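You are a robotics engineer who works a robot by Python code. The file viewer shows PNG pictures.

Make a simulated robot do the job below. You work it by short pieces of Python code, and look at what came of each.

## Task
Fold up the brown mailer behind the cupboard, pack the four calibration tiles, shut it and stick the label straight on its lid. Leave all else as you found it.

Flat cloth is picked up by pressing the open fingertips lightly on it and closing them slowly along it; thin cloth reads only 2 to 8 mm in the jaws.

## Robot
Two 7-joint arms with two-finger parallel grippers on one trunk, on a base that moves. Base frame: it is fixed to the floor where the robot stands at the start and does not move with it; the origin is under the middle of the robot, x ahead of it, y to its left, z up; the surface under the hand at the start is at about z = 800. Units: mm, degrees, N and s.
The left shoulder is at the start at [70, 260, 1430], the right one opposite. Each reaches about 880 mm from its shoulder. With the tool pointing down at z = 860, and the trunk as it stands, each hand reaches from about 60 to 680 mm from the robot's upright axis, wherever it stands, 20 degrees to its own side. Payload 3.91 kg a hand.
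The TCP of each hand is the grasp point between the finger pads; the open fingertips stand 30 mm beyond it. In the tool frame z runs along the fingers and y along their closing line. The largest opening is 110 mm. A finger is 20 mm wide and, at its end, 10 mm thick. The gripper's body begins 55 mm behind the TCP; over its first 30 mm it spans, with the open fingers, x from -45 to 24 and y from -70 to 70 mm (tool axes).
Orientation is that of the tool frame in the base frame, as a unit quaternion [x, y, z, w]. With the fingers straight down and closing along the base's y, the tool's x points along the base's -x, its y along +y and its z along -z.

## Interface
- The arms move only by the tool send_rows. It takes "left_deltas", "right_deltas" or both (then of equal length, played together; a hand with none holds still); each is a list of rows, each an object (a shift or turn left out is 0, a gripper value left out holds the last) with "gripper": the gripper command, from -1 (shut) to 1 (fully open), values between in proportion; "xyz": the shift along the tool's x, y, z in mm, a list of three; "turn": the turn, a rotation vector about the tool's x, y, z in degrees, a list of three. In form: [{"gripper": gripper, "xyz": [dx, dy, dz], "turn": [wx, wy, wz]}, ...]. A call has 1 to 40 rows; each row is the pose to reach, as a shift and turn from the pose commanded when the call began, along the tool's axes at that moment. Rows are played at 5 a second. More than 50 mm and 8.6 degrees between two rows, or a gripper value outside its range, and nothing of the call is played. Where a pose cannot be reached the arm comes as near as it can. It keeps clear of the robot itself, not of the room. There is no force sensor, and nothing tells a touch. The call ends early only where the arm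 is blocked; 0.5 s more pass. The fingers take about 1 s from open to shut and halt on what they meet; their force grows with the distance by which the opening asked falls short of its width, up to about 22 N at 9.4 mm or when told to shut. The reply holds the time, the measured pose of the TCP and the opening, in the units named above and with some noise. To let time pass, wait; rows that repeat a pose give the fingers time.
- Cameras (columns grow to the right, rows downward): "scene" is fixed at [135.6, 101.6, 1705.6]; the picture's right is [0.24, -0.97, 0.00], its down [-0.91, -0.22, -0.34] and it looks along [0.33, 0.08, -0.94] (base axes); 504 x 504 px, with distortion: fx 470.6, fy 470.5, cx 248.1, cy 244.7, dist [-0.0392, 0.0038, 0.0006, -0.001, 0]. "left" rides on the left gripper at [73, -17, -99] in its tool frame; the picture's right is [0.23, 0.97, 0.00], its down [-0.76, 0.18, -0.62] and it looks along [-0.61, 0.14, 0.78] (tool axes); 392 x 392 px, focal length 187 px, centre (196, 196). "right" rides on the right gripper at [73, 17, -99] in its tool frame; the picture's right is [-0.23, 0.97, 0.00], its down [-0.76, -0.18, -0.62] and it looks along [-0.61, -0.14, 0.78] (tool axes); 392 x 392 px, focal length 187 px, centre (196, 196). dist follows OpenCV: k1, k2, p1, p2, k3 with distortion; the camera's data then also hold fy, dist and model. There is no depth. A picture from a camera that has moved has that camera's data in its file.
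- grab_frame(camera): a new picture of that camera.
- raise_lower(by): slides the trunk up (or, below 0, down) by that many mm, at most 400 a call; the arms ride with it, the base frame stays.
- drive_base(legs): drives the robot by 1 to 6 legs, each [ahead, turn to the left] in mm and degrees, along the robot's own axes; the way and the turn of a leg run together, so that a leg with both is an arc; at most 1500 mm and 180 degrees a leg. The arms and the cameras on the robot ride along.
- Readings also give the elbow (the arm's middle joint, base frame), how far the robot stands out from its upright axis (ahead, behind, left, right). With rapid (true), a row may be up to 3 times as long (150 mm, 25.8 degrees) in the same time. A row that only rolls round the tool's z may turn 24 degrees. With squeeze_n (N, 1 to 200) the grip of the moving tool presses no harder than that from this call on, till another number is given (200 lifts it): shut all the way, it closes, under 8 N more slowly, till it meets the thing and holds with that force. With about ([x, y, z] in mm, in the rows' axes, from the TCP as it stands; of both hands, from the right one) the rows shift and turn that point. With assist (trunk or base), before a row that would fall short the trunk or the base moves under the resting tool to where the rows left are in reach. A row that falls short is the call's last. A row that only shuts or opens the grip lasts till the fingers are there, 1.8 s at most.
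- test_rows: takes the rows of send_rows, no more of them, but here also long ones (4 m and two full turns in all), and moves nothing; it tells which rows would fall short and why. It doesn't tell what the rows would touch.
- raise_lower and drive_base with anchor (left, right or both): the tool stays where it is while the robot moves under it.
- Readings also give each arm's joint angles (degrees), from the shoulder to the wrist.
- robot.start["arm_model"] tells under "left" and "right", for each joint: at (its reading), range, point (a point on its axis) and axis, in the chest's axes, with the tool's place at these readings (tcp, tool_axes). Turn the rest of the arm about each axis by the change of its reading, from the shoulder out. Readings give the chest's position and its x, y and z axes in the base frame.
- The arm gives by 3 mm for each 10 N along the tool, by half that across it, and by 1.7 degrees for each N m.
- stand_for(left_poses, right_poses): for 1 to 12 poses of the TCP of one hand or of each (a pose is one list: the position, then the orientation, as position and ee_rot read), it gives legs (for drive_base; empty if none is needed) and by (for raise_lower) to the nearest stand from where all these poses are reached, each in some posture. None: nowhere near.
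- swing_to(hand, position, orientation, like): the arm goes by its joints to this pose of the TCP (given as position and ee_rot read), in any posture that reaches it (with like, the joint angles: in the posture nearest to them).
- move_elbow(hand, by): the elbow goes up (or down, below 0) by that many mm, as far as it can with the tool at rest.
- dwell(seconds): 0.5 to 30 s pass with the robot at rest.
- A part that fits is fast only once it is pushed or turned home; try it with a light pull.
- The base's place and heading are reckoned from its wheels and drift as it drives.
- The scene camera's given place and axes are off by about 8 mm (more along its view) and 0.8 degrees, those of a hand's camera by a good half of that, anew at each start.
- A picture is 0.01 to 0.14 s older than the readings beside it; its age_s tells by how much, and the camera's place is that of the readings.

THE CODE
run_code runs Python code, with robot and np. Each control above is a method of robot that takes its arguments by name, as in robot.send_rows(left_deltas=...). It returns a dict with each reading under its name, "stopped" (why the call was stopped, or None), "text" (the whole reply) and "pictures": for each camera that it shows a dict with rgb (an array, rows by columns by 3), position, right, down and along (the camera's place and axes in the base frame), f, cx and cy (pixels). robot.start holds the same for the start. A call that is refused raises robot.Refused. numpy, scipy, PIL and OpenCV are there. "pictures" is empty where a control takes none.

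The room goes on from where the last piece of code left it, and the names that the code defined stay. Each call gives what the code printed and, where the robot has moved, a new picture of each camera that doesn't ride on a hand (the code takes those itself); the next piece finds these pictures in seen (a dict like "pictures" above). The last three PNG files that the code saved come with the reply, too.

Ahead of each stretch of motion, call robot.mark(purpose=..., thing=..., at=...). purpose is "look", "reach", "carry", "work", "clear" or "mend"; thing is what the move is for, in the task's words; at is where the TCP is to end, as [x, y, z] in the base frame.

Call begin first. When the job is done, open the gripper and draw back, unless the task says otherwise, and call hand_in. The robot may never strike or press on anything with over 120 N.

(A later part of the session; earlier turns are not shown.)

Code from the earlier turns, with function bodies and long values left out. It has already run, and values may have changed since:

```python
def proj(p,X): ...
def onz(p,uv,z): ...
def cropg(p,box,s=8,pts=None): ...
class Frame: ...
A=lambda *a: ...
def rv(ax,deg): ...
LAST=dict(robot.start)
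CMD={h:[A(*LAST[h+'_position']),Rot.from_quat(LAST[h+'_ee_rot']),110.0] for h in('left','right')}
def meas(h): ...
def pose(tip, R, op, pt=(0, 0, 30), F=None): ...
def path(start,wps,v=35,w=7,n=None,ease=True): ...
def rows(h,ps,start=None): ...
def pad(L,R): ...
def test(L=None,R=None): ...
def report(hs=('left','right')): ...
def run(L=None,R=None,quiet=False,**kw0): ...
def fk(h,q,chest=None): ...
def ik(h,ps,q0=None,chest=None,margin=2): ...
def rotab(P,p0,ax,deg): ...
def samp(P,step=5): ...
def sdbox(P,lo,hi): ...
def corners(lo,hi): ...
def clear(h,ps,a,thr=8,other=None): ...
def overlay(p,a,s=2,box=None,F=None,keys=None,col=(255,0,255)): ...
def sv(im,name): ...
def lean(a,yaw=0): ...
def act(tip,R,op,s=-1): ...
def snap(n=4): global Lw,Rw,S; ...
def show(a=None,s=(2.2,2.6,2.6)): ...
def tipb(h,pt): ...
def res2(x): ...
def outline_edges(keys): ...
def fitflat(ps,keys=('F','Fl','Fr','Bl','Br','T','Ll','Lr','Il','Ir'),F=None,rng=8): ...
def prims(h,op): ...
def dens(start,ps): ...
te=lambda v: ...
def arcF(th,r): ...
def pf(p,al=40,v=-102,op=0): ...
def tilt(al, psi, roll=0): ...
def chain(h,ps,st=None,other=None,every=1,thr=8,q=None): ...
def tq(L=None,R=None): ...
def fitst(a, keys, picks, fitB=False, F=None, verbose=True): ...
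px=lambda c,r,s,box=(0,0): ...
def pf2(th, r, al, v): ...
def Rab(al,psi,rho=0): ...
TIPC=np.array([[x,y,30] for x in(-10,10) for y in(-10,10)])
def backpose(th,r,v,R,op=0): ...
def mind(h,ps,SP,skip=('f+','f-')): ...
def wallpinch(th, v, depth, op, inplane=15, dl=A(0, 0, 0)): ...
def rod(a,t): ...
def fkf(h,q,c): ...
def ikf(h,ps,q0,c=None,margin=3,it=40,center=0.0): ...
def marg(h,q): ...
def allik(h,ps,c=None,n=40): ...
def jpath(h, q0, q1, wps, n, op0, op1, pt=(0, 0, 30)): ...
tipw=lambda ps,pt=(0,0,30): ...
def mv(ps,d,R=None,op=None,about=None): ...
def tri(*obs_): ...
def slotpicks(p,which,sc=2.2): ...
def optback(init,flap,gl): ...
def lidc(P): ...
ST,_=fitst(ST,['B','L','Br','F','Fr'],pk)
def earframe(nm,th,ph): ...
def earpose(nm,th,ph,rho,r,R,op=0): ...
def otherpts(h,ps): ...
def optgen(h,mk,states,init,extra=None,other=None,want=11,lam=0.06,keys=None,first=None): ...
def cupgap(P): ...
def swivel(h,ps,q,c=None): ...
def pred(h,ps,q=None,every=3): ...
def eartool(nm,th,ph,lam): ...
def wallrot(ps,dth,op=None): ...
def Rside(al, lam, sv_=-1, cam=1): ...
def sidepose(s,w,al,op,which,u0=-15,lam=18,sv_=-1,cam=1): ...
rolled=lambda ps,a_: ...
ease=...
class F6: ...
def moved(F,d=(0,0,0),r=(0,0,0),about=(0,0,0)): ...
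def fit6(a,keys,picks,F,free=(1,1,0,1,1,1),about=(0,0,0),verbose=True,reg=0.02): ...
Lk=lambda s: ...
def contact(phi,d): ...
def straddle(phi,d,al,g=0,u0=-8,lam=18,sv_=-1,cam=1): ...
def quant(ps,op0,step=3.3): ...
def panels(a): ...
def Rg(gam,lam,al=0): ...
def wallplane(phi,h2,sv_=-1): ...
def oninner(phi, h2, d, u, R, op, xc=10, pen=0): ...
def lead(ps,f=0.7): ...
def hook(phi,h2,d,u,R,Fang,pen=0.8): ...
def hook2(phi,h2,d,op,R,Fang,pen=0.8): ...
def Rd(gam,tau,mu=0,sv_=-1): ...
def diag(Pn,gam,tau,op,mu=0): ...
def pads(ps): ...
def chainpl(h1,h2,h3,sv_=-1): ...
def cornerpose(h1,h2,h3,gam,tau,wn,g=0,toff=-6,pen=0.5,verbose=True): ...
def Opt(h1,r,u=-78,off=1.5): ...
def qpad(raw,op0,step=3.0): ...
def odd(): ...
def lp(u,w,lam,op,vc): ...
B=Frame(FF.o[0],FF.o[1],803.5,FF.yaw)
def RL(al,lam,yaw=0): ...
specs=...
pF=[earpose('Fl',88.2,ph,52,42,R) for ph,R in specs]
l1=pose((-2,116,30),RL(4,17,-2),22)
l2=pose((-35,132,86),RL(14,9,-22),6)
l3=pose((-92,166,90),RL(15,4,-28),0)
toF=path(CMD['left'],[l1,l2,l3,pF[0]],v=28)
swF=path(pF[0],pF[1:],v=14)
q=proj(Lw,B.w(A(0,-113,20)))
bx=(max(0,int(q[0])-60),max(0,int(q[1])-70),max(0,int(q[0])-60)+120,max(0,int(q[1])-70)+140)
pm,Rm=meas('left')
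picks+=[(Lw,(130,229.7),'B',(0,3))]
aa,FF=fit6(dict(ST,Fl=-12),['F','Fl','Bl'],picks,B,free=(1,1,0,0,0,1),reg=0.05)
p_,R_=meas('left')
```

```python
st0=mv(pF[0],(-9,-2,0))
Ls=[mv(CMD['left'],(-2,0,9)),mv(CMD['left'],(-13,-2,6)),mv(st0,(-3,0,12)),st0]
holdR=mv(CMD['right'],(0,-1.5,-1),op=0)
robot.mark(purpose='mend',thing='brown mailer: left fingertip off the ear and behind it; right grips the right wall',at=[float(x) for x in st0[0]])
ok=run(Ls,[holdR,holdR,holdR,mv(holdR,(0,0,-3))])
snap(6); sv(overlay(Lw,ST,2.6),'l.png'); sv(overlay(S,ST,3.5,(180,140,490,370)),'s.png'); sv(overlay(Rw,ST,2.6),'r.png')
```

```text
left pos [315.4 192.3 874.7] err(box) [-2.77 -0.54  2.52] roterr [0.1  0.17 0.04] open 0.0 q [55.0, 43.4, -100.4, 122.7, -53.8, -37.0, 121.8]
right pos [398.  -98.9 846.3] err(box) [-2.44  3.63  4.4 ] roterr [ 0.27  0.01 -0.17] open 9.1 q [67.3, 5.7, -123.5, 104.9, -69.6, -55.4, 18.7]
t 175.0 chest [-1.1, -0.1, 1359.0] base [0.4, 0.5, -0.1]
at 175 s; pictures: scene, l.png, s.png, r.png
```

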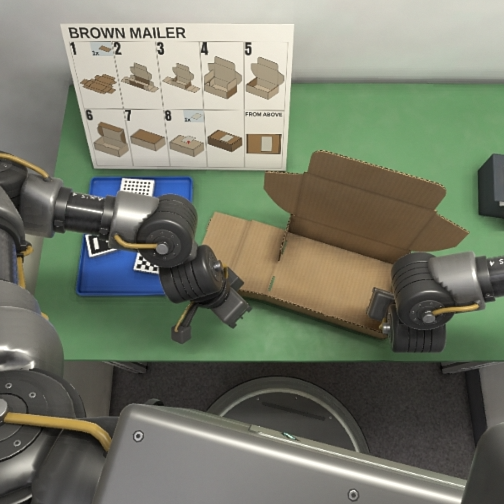

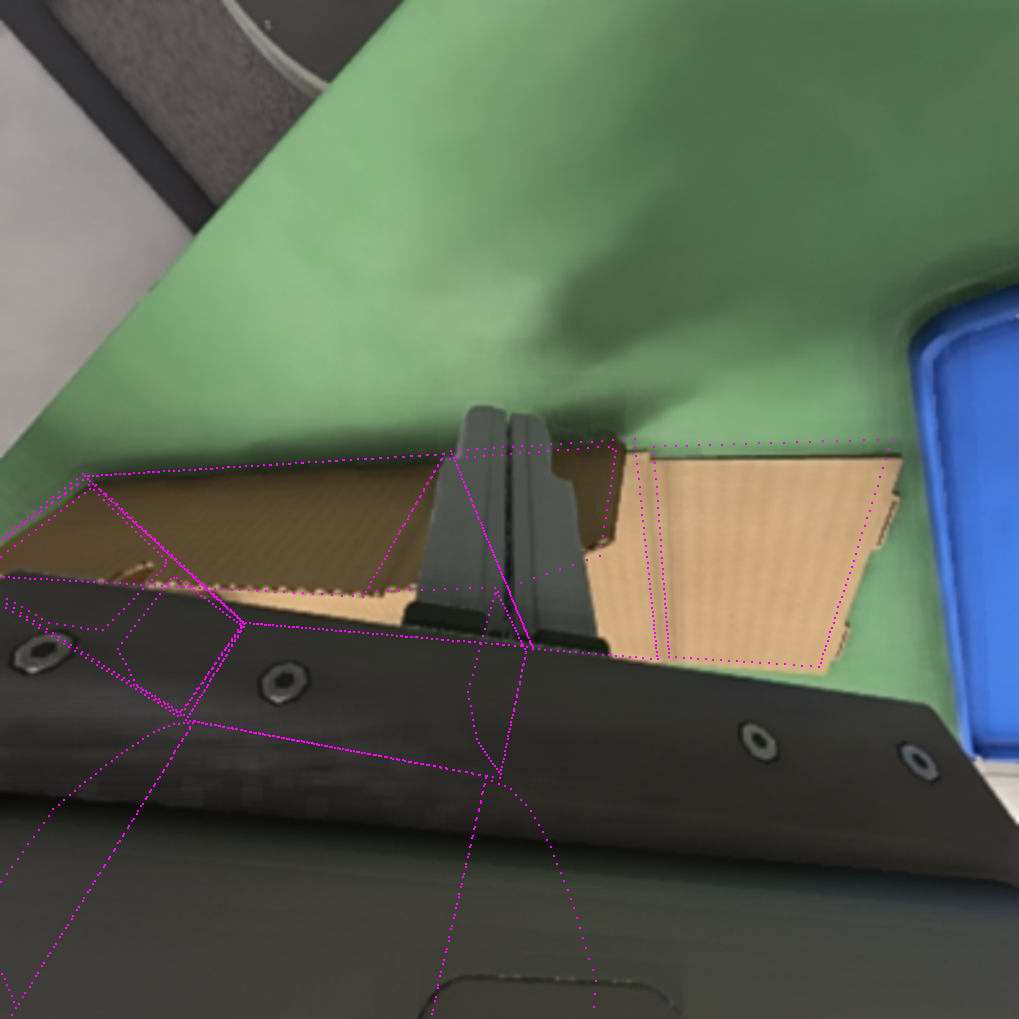

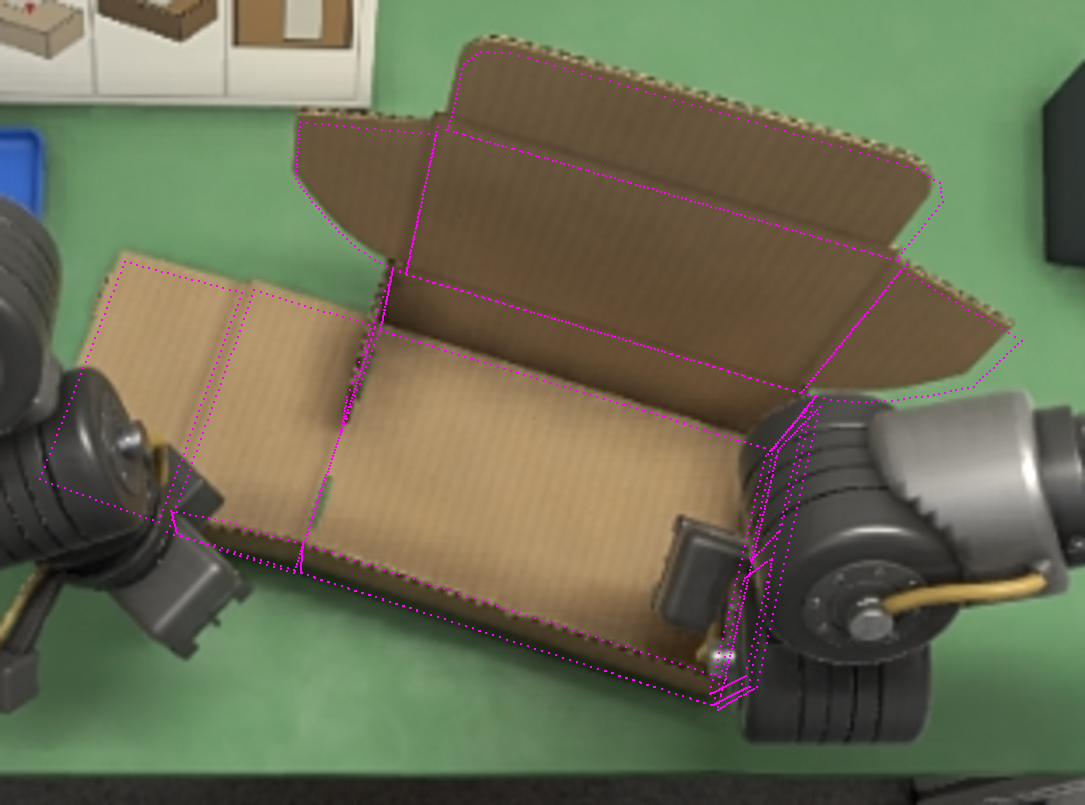

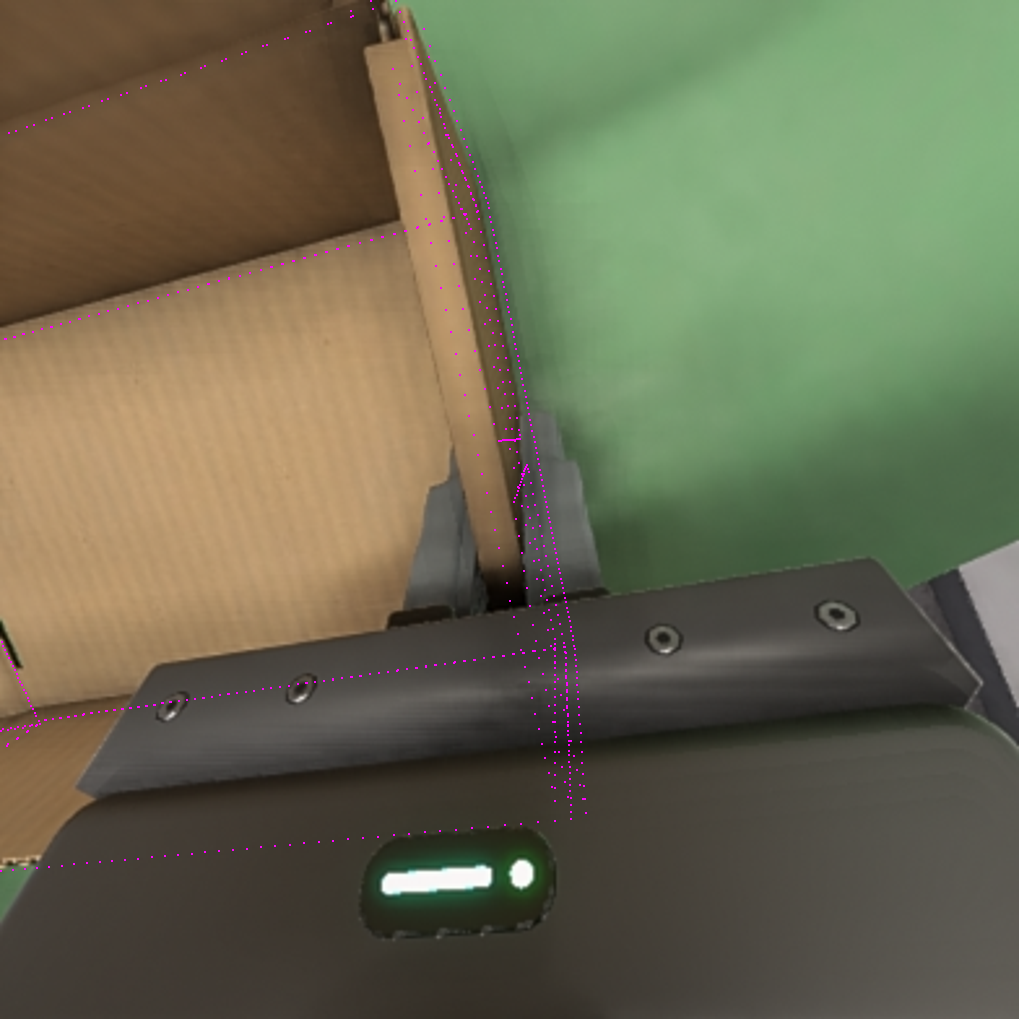

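```python
picks=[(Lw,px(902,457,2.6),'Il',3),(Lw,px(825,673,2.6),'Il',2),(Lw,px(651,452,2.6),'Ol',3),(Lw,px(625,445,2.6),'Fl',4),(Lw,px(614,543,2.6),'Fl',3),(Lw,px(368,594,2.6),'F',2),(Lw,px(150,584,2.6),'F',(1,2)),
 (Rw,px(404,10,2.6),'Or',2),(Rw,px(0,326,2.6),'B',(0,3)),(Rw,px(400,220,2.6),'B',(0,3)),(Rw,px(0,863,2.6),'F',(1,2)),(S,px(122,251,3.5,(180,140)),'Il',2),(S,px(252,281,3.5,(180,140)),'Ol',2),(S,px(346,424,3.5,(180,140)),'Bl',4),(S,px(390,262,3.5,(180,140)),'B',2),(S,px(500,601,3.5,(180,140)),'F',(1,2))]
aa,FF=fit6(dict(ST,Fl=-3),['F','Fl','Bl','B'],picks,B,free=(1,1,0,0,0,1),reg=0.05)
B=Frame(FF.o[0],FF.o[1],803.5,FF.yaw); ST.update(aa)
specs=[(4,RL(15,4,-28)),(25,RL(17,5,-26)),(52,RL(20,5,-22)),(80,RL(22,3,-18)),(110,RL(22,0,-14)),(138,RL(21,-2,-10)),(161,RL(20,-3,-8))]
pF=[earpose('Fl',min(ST['F']+1,88),ph,51,42,R) for ph,R in specs]
swF=path(CMD['left'],pF,v=14)
print(len(swF),tq(swF))
if tq(swF)=='OK':
    robot.mark(purpose='work',thing='brown mailer: front-left ear',at=[float(x) for x in swF[-1][0]])
    ok=run(swF)
    snap(6); a=dict(ST,Fl=160); sv(overlay(Lw,a,2.6),'l.png'); sv(overlay(S,a,3.5,(180,140,490,370)),'s.png'); sv(cropg(Lw,(0,60,130,230),6),'r.png')
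```

```text
{'F': 84.8, 'Fl': -6.5, 'Bl': 92.0, 'B': 85.8} d [ 4.38  3.56  0.    0.    0.   -0.45] res [ 0.  -0.9 -0.6  0.2 -1.4 -0.5  0.4  0.2 -0.8 -0.1  2.2  1.2  0.  -0.5  0.1  0.4  0.3 -1.5  0.5 -0.2  0.1 -0.4 -0.1  0.5 -0.1 -0.3 -1.3]
14 OK
left pos [380.9 104.8 876.2] err(box) [0.52 1.6  1.94] roterr [0.4  0.27 0.2 ] open 0.0 q [58.6, 29.1, -95.0, 105.3, -58.5, -20.2, 142.4]
right pos [398.5 -99.4 846.3] err(box) [-1.93  3.15  4.4 ] roterr [ 0.31 -0.24 -0.29] open 9.2 q [67.1, 5.7, -123.6, 104.5, -69.4, -55.4, 18.6]
t 178.2 chest [-0.3, -0.5, 1361.1] base [0.4, 0.5, -0.1]
at 178 s; pictures: scene, l.png, s.png, r.png
```

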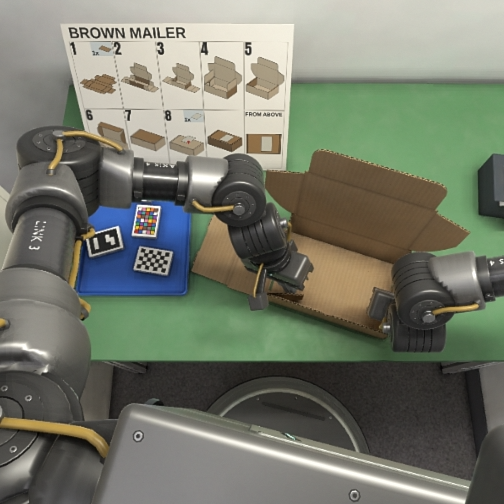

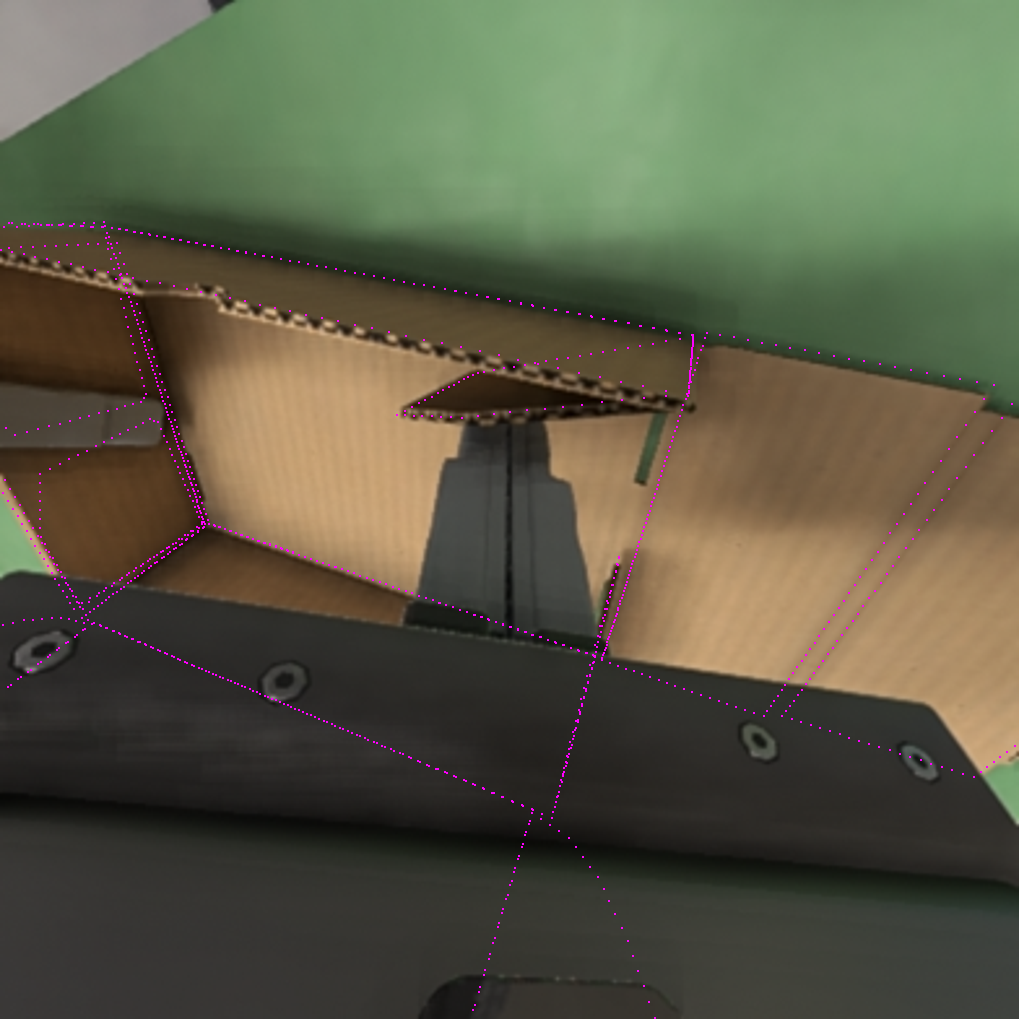

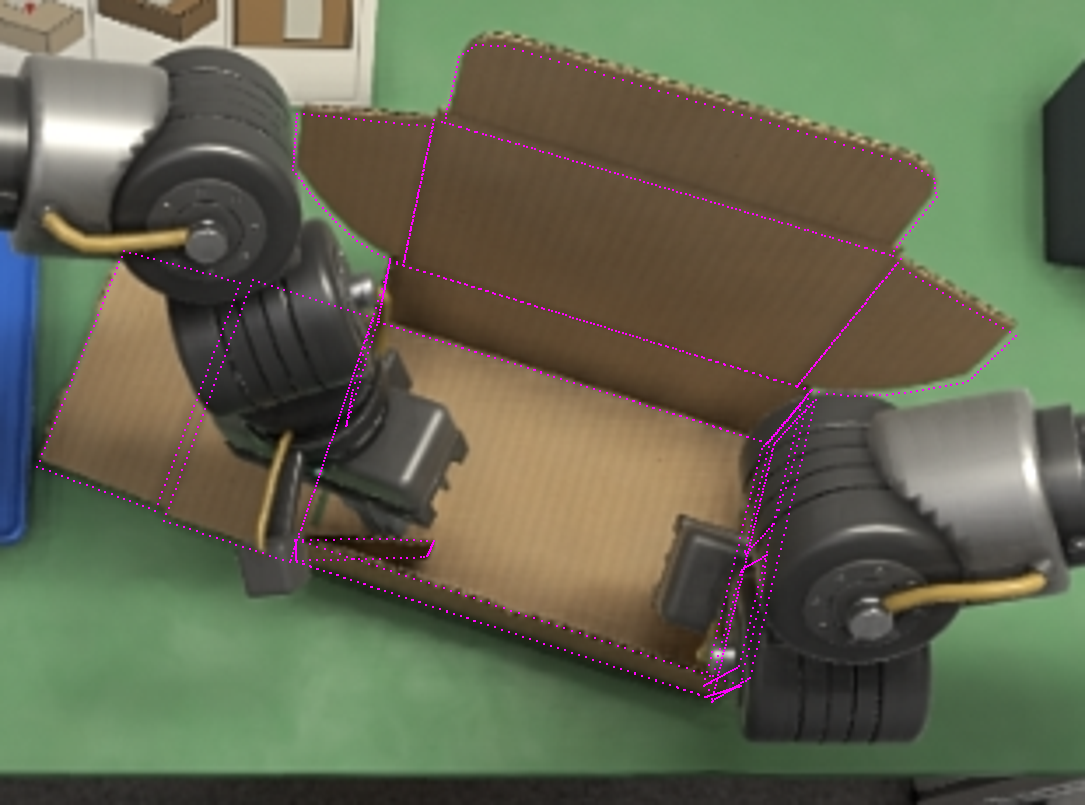

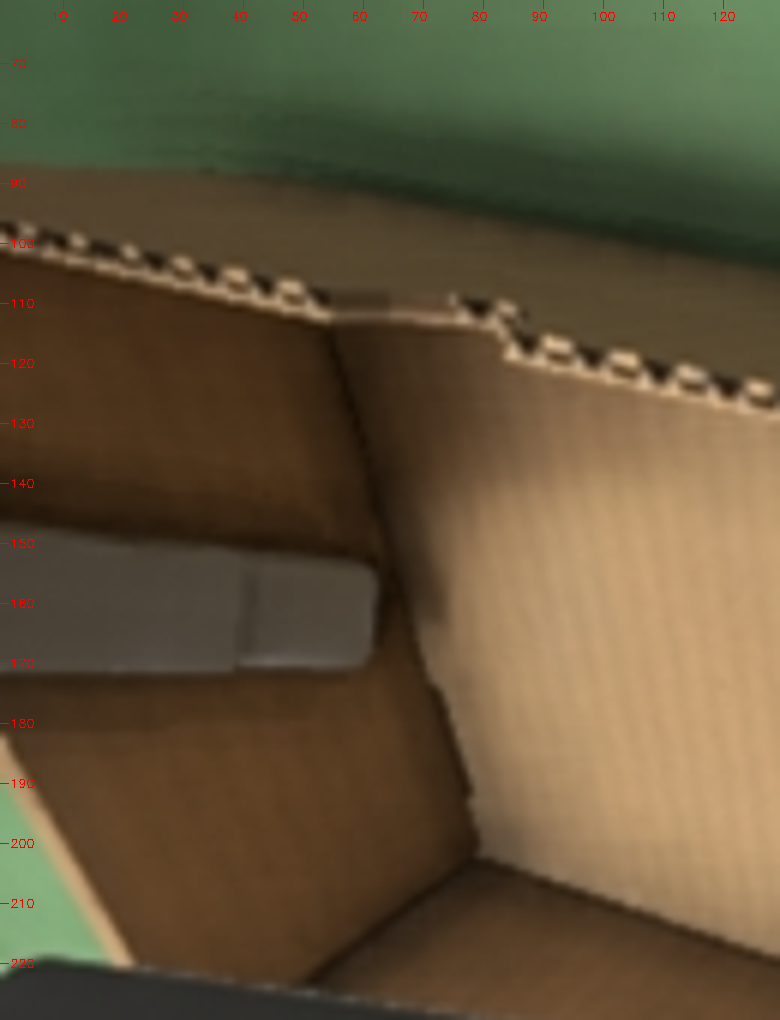

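```python
B_now=B
def sideplan(U0=-9):
    sp=lambda s,w,al,op,lam=16:sidepose(s,w,al,op,'uo',U0,lam,1,-1)
    st=lambda phi,d,al,g,lam:straddle(phi,d,al,g,U0,lam,1,-1)
    return [sp(178,19,45,0),sp(139,20,45,0),sp(118.5,59,46,0),sp(60,111.5,49,40),sp(-10,121,48,64),st(55,46,46,2,18),st(95,47,22,0,20),st(138,42,2,0,24),pose((U0,118,19),Rside(0,30,1,-1),0,(10,0,30)),pose((U0,118,-8),Rside(0,30,1,-1),0,(10,0,30))]
for dy in(70,110):
    B=Frame(B_now.o[0]+0.243*dy,B_now.o[1]-dy,803.5,B_now.yaw)
    ps=sideplan(); pp=dens(CMD['left'],ps)
    print(dy,tq(pp)); pred('left',pp,every=5)
B=B_now
```

```text
70 OK
   0 [ 54.  39. -92. 104. -47. -16. 130.] [ 323.  473. 1177.] 0.0
   5 [ 43.  52. -84.  97. -24.   4. 118.] [ 246.  541. 1177.] 0.0
   10 [ 44.  39. -83. 107. -24. -19. 126.] [ 288.  475. 1137.] 0.0
   15 [ 54.  18. -90. 104. -67. -56. 158.] [ 369.  345. 1144.] 0.0
   18 [  52.   15. -102.   97.  -51.  -67.  147.] [ 358.  328. 1124.] 0.0
  min cupboard gap 26 max err 0.0
110 OK
   0 [ 54.  37. -92. 103. -48. -17. 131.] [ 328.  465. 1174.] 0.0
   5 [ 44.  48. -83.  97. -24.  -0. 119.] [ 264.  518. 1163.] 0.0
   10 [ 44.  33. -83. 104. -25. -21. 127.] [ 306.  441. 1126.] 0.0
   15 [ 54.  12. -89.  98. -68. -55. 157.] [ 375.  305. 1140.] 0.0
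   18 [  51.    9. -100.   90.  -54.  -66.  148.] [ 361.  288. 1120.] 0.0
  min cupboard gap 47 max err 0.0
at 178 s; pictures: scene
```

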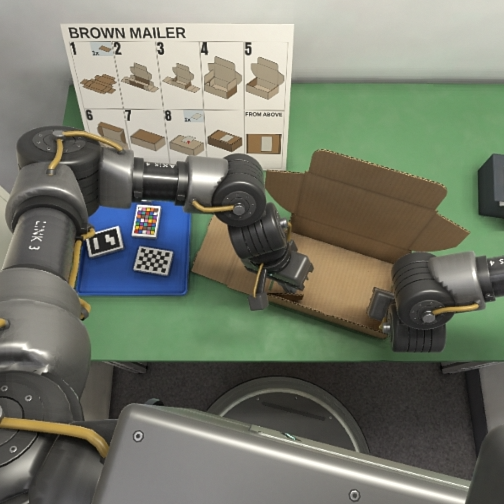

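```python
pm,Rm=meas('right'); G=[pm,Rm,0.]
Gb=(B_now.b(pm),B_now.R.inv()*Rm)
def boxat(s,roll,lift=0):
    F=F6(B_now.o+s*A(27,-110,0)+A(0,0,lift),B_now.R); return moved(F,r=(roll,0,0),about=(0,-122.5,-3))
held=lambda F,dz=0:[F.w(Gb[0])+A(0,0,dz),F.R*Gb[1],0.]
Bf=Frame(B_now.o[0]+27,B_now.o[1]-110,803.5,B_now.yaw)
rel=[earpose('Fl',85,138,51,44,RL(22,-1,-8)),earpose('Fl',85,112,50,54,RL(25,2,-6)),earpose('Fl',85,92,48,80,RL(29,5,-4))]
B=Bf; preL=sidepose(180,22,45,0,'uo',-9,16,1,-1); mid=pose((-8,290,75),RL(41,13,-1),0); B=B_now
Ls=path(CMD['left'],rel,n=6)[:6]; Ls+=path(Ls[-1],[mid,preL],n=10)
n=len(Ls); Fs=[boxat(0,0)]*5+[boxat(ease(min(1,i/9)),8*ease(max(0,i-3)/8),2.5*min(1,i/2)) for i in range(1,12)]
Rs=[CMD['right']]*4+[G]+[held(F) for F in Fs[5:]]
print(n,len(Rs),tq(Ls,Rs))
for i,(p_,F) in enumerate(zip(Ls,Fs)):
    B=F; print(i,F.b(tipw(p_)).round(),clear('left',p_,dict(ST,Fl=[150,140,125,112,100][i] if i<5 else 91,Ol=-min(3,max(0,i-8))),other=Rs[i],thr=10))
B=B_now
```

```text
16 16 OK
0 [-41.  81.  44.] ['f+/Fl 8', 'f-/Fl 2', 'k-/Fl 8']
1 [-35.  91.  47.] ['f-/Fl 5']
2 [-31. 105.  53.] ['f-/Fl 6']
3 [-30. 115.  61.] ['f-/Fl 6']
4 [-32. 122.  72.] ['f-/Fl 5']
5 [-38. 135.  81.] []
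6 [-31. 155.  80.] []
7 [-22. 179.  80.] []
8 [-13. 205.  75.] []
9 [ -5. 231.  67.] []
10 [ -1. 256.  56.] []
11 [  0. 277.  43.] []
12 [ -0. 295.  21.] []
13 [ -1. 307.  -4.] []
14 [  0. 308. -27.] []
15 [  1. 308. -46.] []
at 178 s; pictures: scene
```

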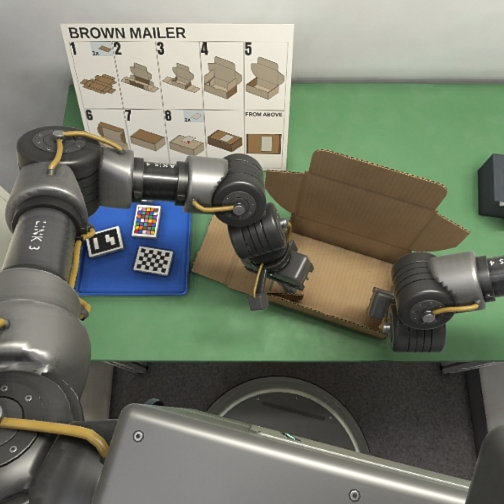

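```python
LAST.update(robot.dwell(seconds=3.5))
robot.mark(purpose='reach',thing='brown mailer: left side panel (right hand slides and tips the box)',at=[float(x) for x in preL[0]])
ok=run(Ls,Rs)
Ftip=Fs[-1]; B=Bf; ST.update(Fl=91,Bl=91,Ol=-2)
snap(6); sv(overlay(Lw,ST,2.6,F=Ftip),'l.png'); sv(overlay(S,ST,2.2,F=Ftip),'s.png'); sv(overlay(Rw,ST,2.6,F=Ftip),'r.png')
```

```text
left pos [467.  235.8 840.4] err(box) [-0.85  0.49 -0.37] roterr [ 0.09  0.34 -0.01] open 0.0 q [42.6, 50.1, -85.3, 87.6, -22.7, 9.2, 114.1]
right pos [ 423.9 -214.   848.5] err(box) [-1.21  1.72 -0.73] roterr [0.53 0.05 0.29] open 9.1 q [67.1, 36.1, -124.7, 112.4, -24.0, -54.7, -32.4]
t 186.0 chest [0.7, 0.6, 1360.0] base [0.4, 0.5, -0.1]
at 186 s; pictures: scene, l.png, s.png, r.png
```

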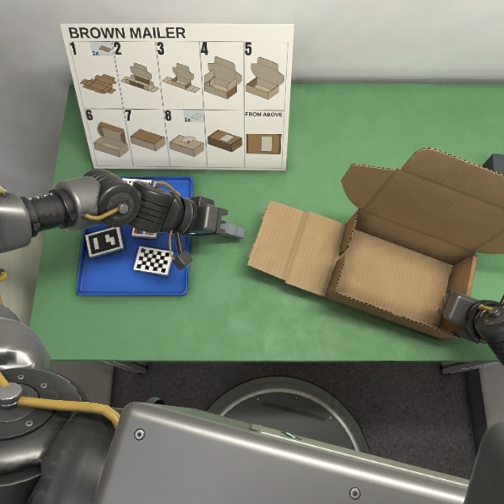

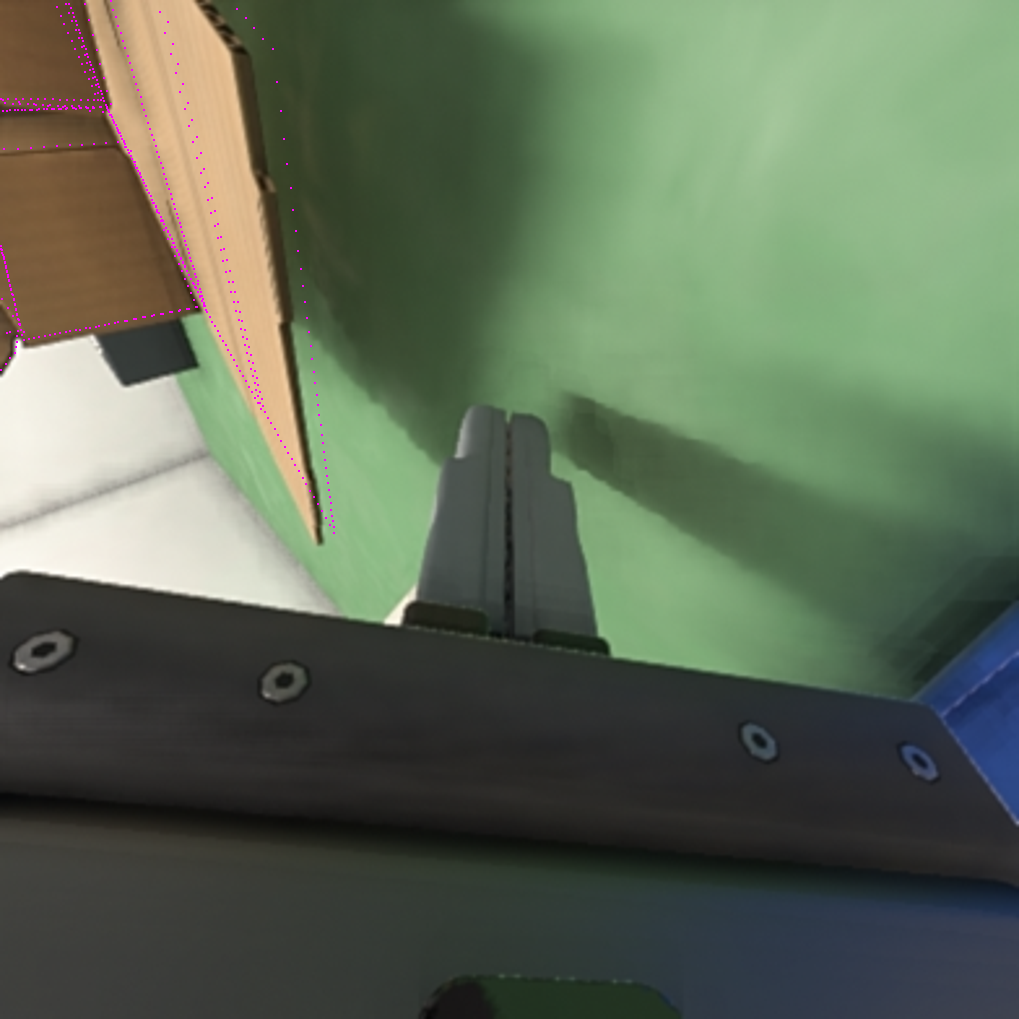

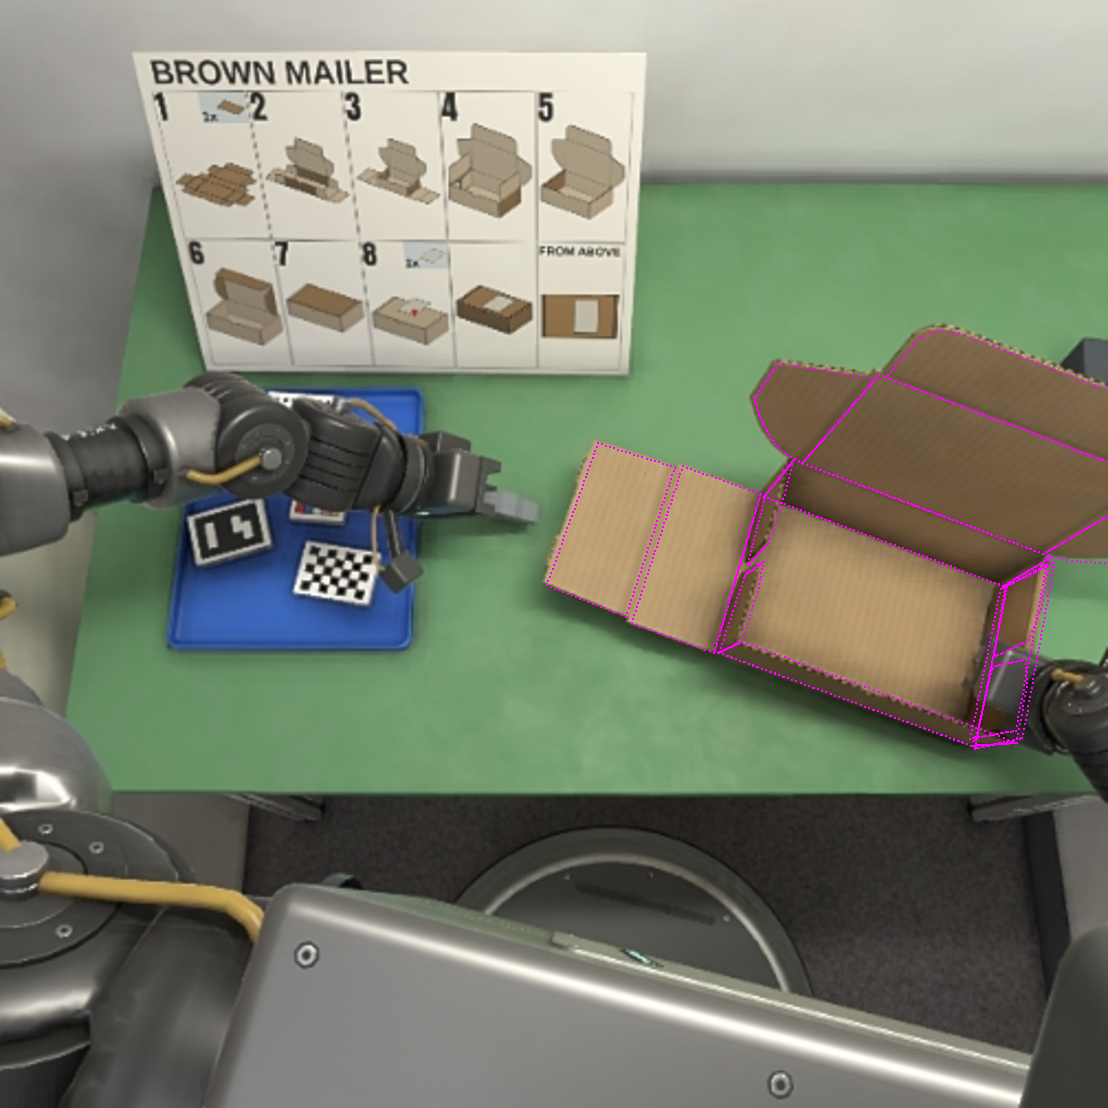

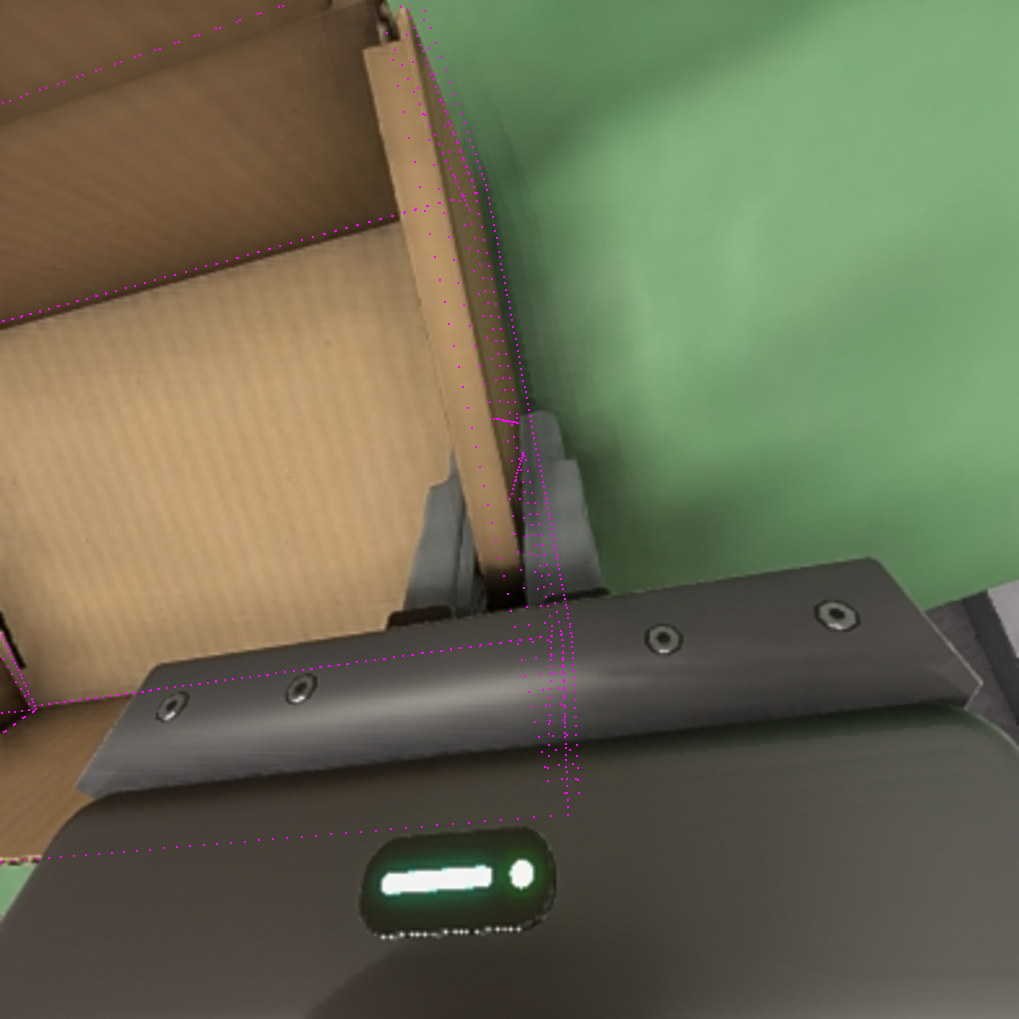

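```python
import inspect
snap(4)
sv(overlay(S,ST,2.2,F=Ftip),'s.png'); sv(overlay(Lw,ST,2.6,F=Ftip),'l.png'); sv(overlay(Rw,ST,2.6,F=Ftip),'r.png')
report()
print(B.o,Ftip.o, B.R.as_rotvec(degrees=True),Ftip.R.as_rotvec(degrees=True))
```

```text
left pos [467.  235.8 840.4] err(box) [-0.85  0.49 -0.37] roterr [ 0.09  0.34 -0.01] open 0.0 q [42.6, 50.1, -85.3, 87.6, -22.7, 9.2, 114.1]
right pos [ 423.9 -214.   848.5] err(box) [-1.21  1.72 -0.73] roterr [0.53 0.05 0.29] open 9.1 q [67.1, 36.1, -124.7, 112.4, -24.0, -54.7, -32.4]
t 186.0 chest [0.7, 0.6, 1360.0] base [0.4, 0.5, -0.1]
[447.91 -94.66 803.5 ] [447.78 -96.27 823.02] [ 0.    0.   -4.78] [ 8.   -0.33 -4.77]
at 186 s; pictures: s.png, l.png, r.png
```

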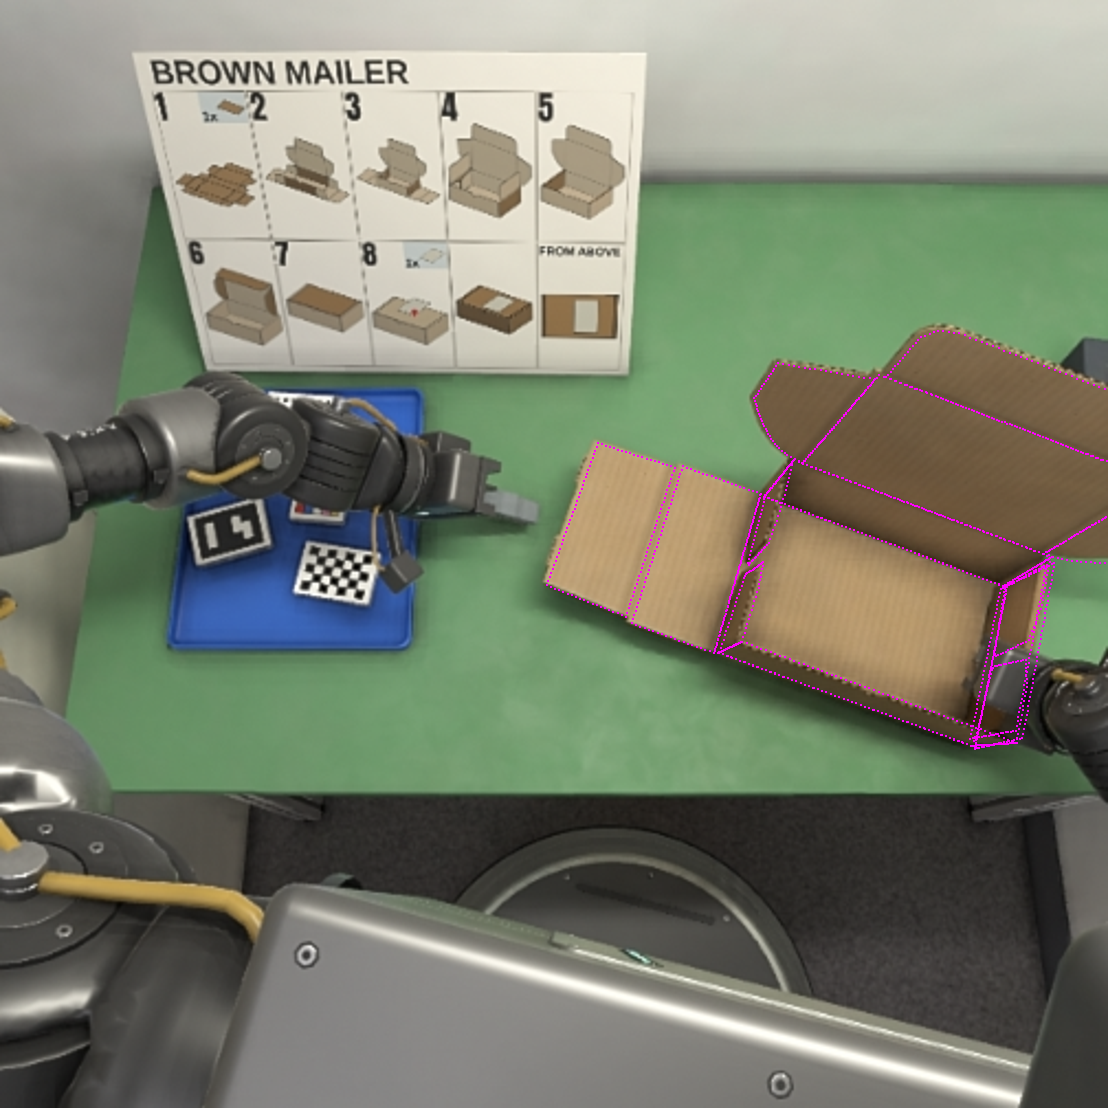

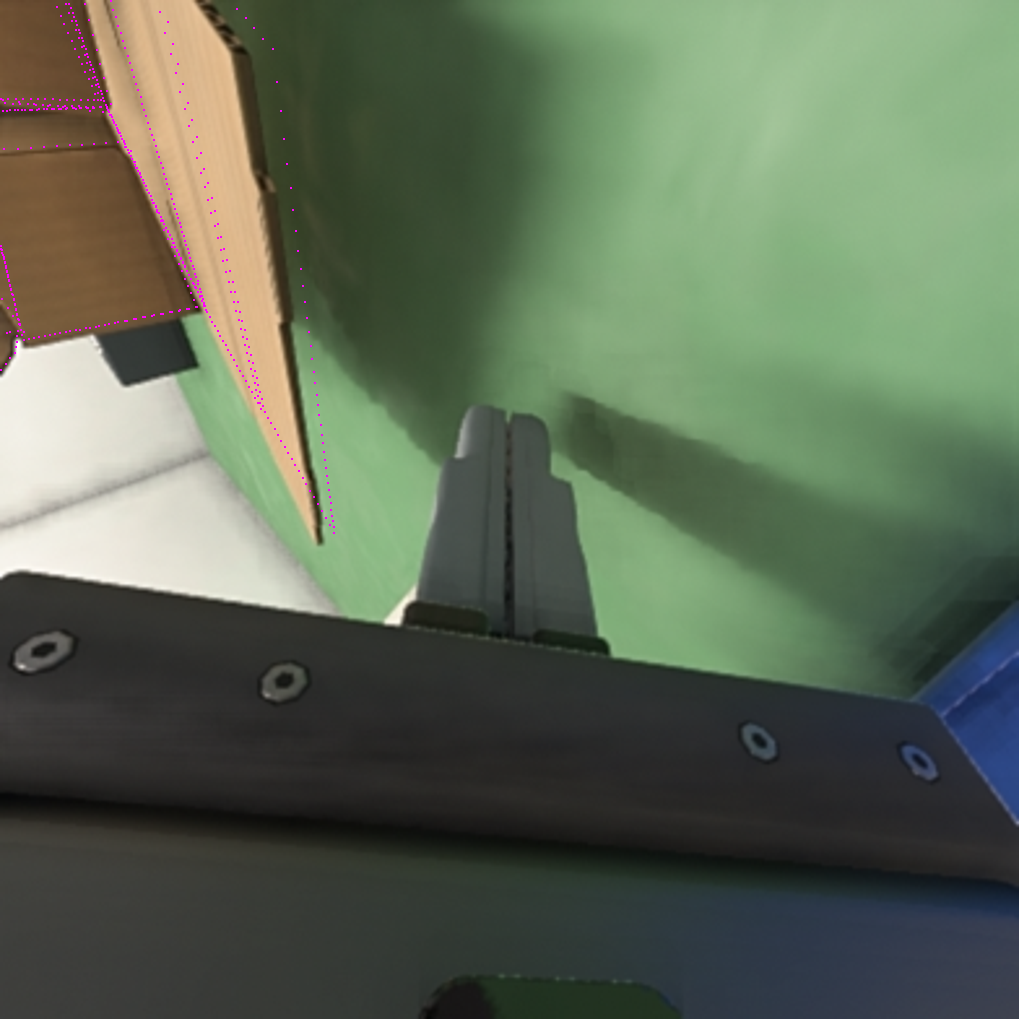

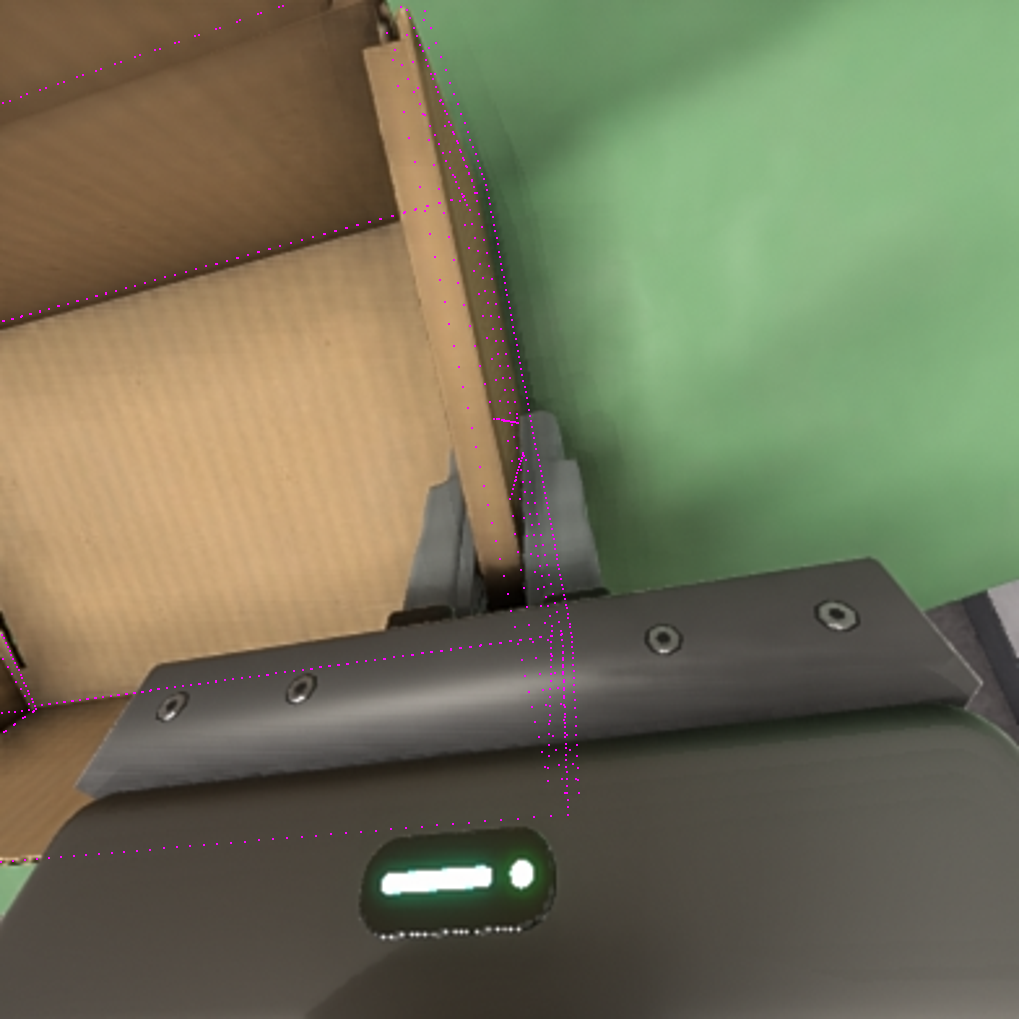

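```python
U0=-9
sp=lambda s,w,al,op,lam=16:sidepose(s,w,al,op,'uo',U0,lam,1,-1)
st=lambda phi,d,al,g,lam:straddle(phi,d,al,g,U0,lam,1,-1)
L1=path(CMD['left'],[sp(139,20,45,0)],n=3)
L2=path(L1[-1],[sp(132,30,45,0),sp(118.5,59,46,0),sp(95,89.5,47,10),sp(60,111.5,49,40),sp(25,121,49,54)],n=12)
Lp=L1+L2
Rp=[CMD['right']]*3+[held(boxat(1,r_,l_)) for r_,l_ in[(6.5,2),(4,1),(1.5,0),(0,-2),(-0.7,-3.5)]]
Lp=lead(Lp)
print(tq(Lp,Rp))
for p_ in Lp: print(B.b(tipw(p_,(10,0,30))).round(0),round(p_[2]))
print(pred('left',Lp,4))
print(B.b(held(boxat(1,0,0))[0]), B.b(held(Bf)[0]), B.b(CMD['right'][0]))
```

```text
OK
[ -9. 294.  14.] 0
[ -9. 281.  14.] 0
[ -9. 267.  13.] 0
[ -9. 262.  20.] 0
[ -9. 257.  29.] 0
[ -9. 252.  40.] 0
[ -9. 247.  51.] 2
[ -9. 239.  64.] 6
[ -9. 230.  76.] 13
[ -9. 220.  82.] 25
[ -9. 211.  86.] 37
[ -9. 200.  89.] 45
[ -9. 190.  91.] 50
[ -9. 179.  92.] 53
[ -9. 170.  93.] 54
Traceback (most recent call last):
  File "code134", line 11, in <module>
    print(pred('left',Lp,4))
          ~~~~^^^^^^^^^^^^^
  File "code64", line 3, in pred
    q=A(*(LAST[h+'_joint angles'] if q is None else q)); c=A(*LAST['chest position']); o=[]; gmin=1e9; em=0
TypeError: <lambda>() argument after * must be an iterable, not int
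at 186 s; pictures: scene
```

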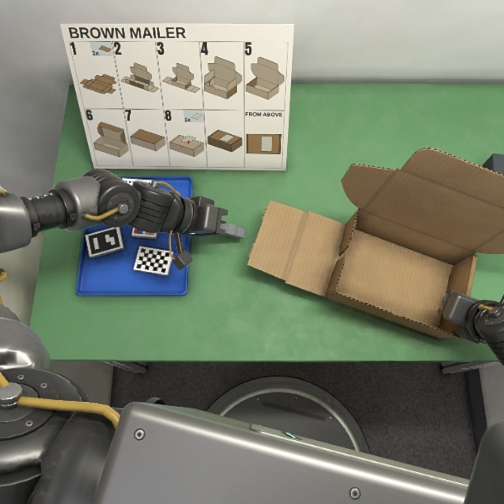

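```python
print(B.b(held(boxat(1,0,0))[0]), B.b(held(Bf)[0]), B.b(CMD['right'][0]))
robot.mark(purpose='work',thing='left side wall of the brown mailer',at=[float(x) for x in Lp[-1][0]])
run(Lp,Rp)
snap(4)
a=dict(ST); a.update(Ol=70,Il=12)
show(a)
```

```text
[ -12.77 -116.21   42.8 ] [ -12.77 -116.21   42.8 ] [ -12.77 -122.64   45.73]
left pos [453.5 100.3 919.2] err(box) [-3.01  0.63  1.9 ] roterr [0.03 0.24 0.14] open 56.8 q [46.2, 42.7, -83.6, 104.4, -24.6, -9.0, 127.0]
right pos [ 424.1 -206.8  846.8] err(box) [-1.61  1.92  4.08] roterr [ 0.56 -0.01  0.09] open 9.1 q [66.2, 28.4, -120.0, 109.6, -49.1, -58.2, -13.8]
t 189.6 chest [-0.5, -0.2, 1361.5] base [0.4, 0.5, -0.1]
at 190 s; pictures: scene, s.png, l.png, r.png
```

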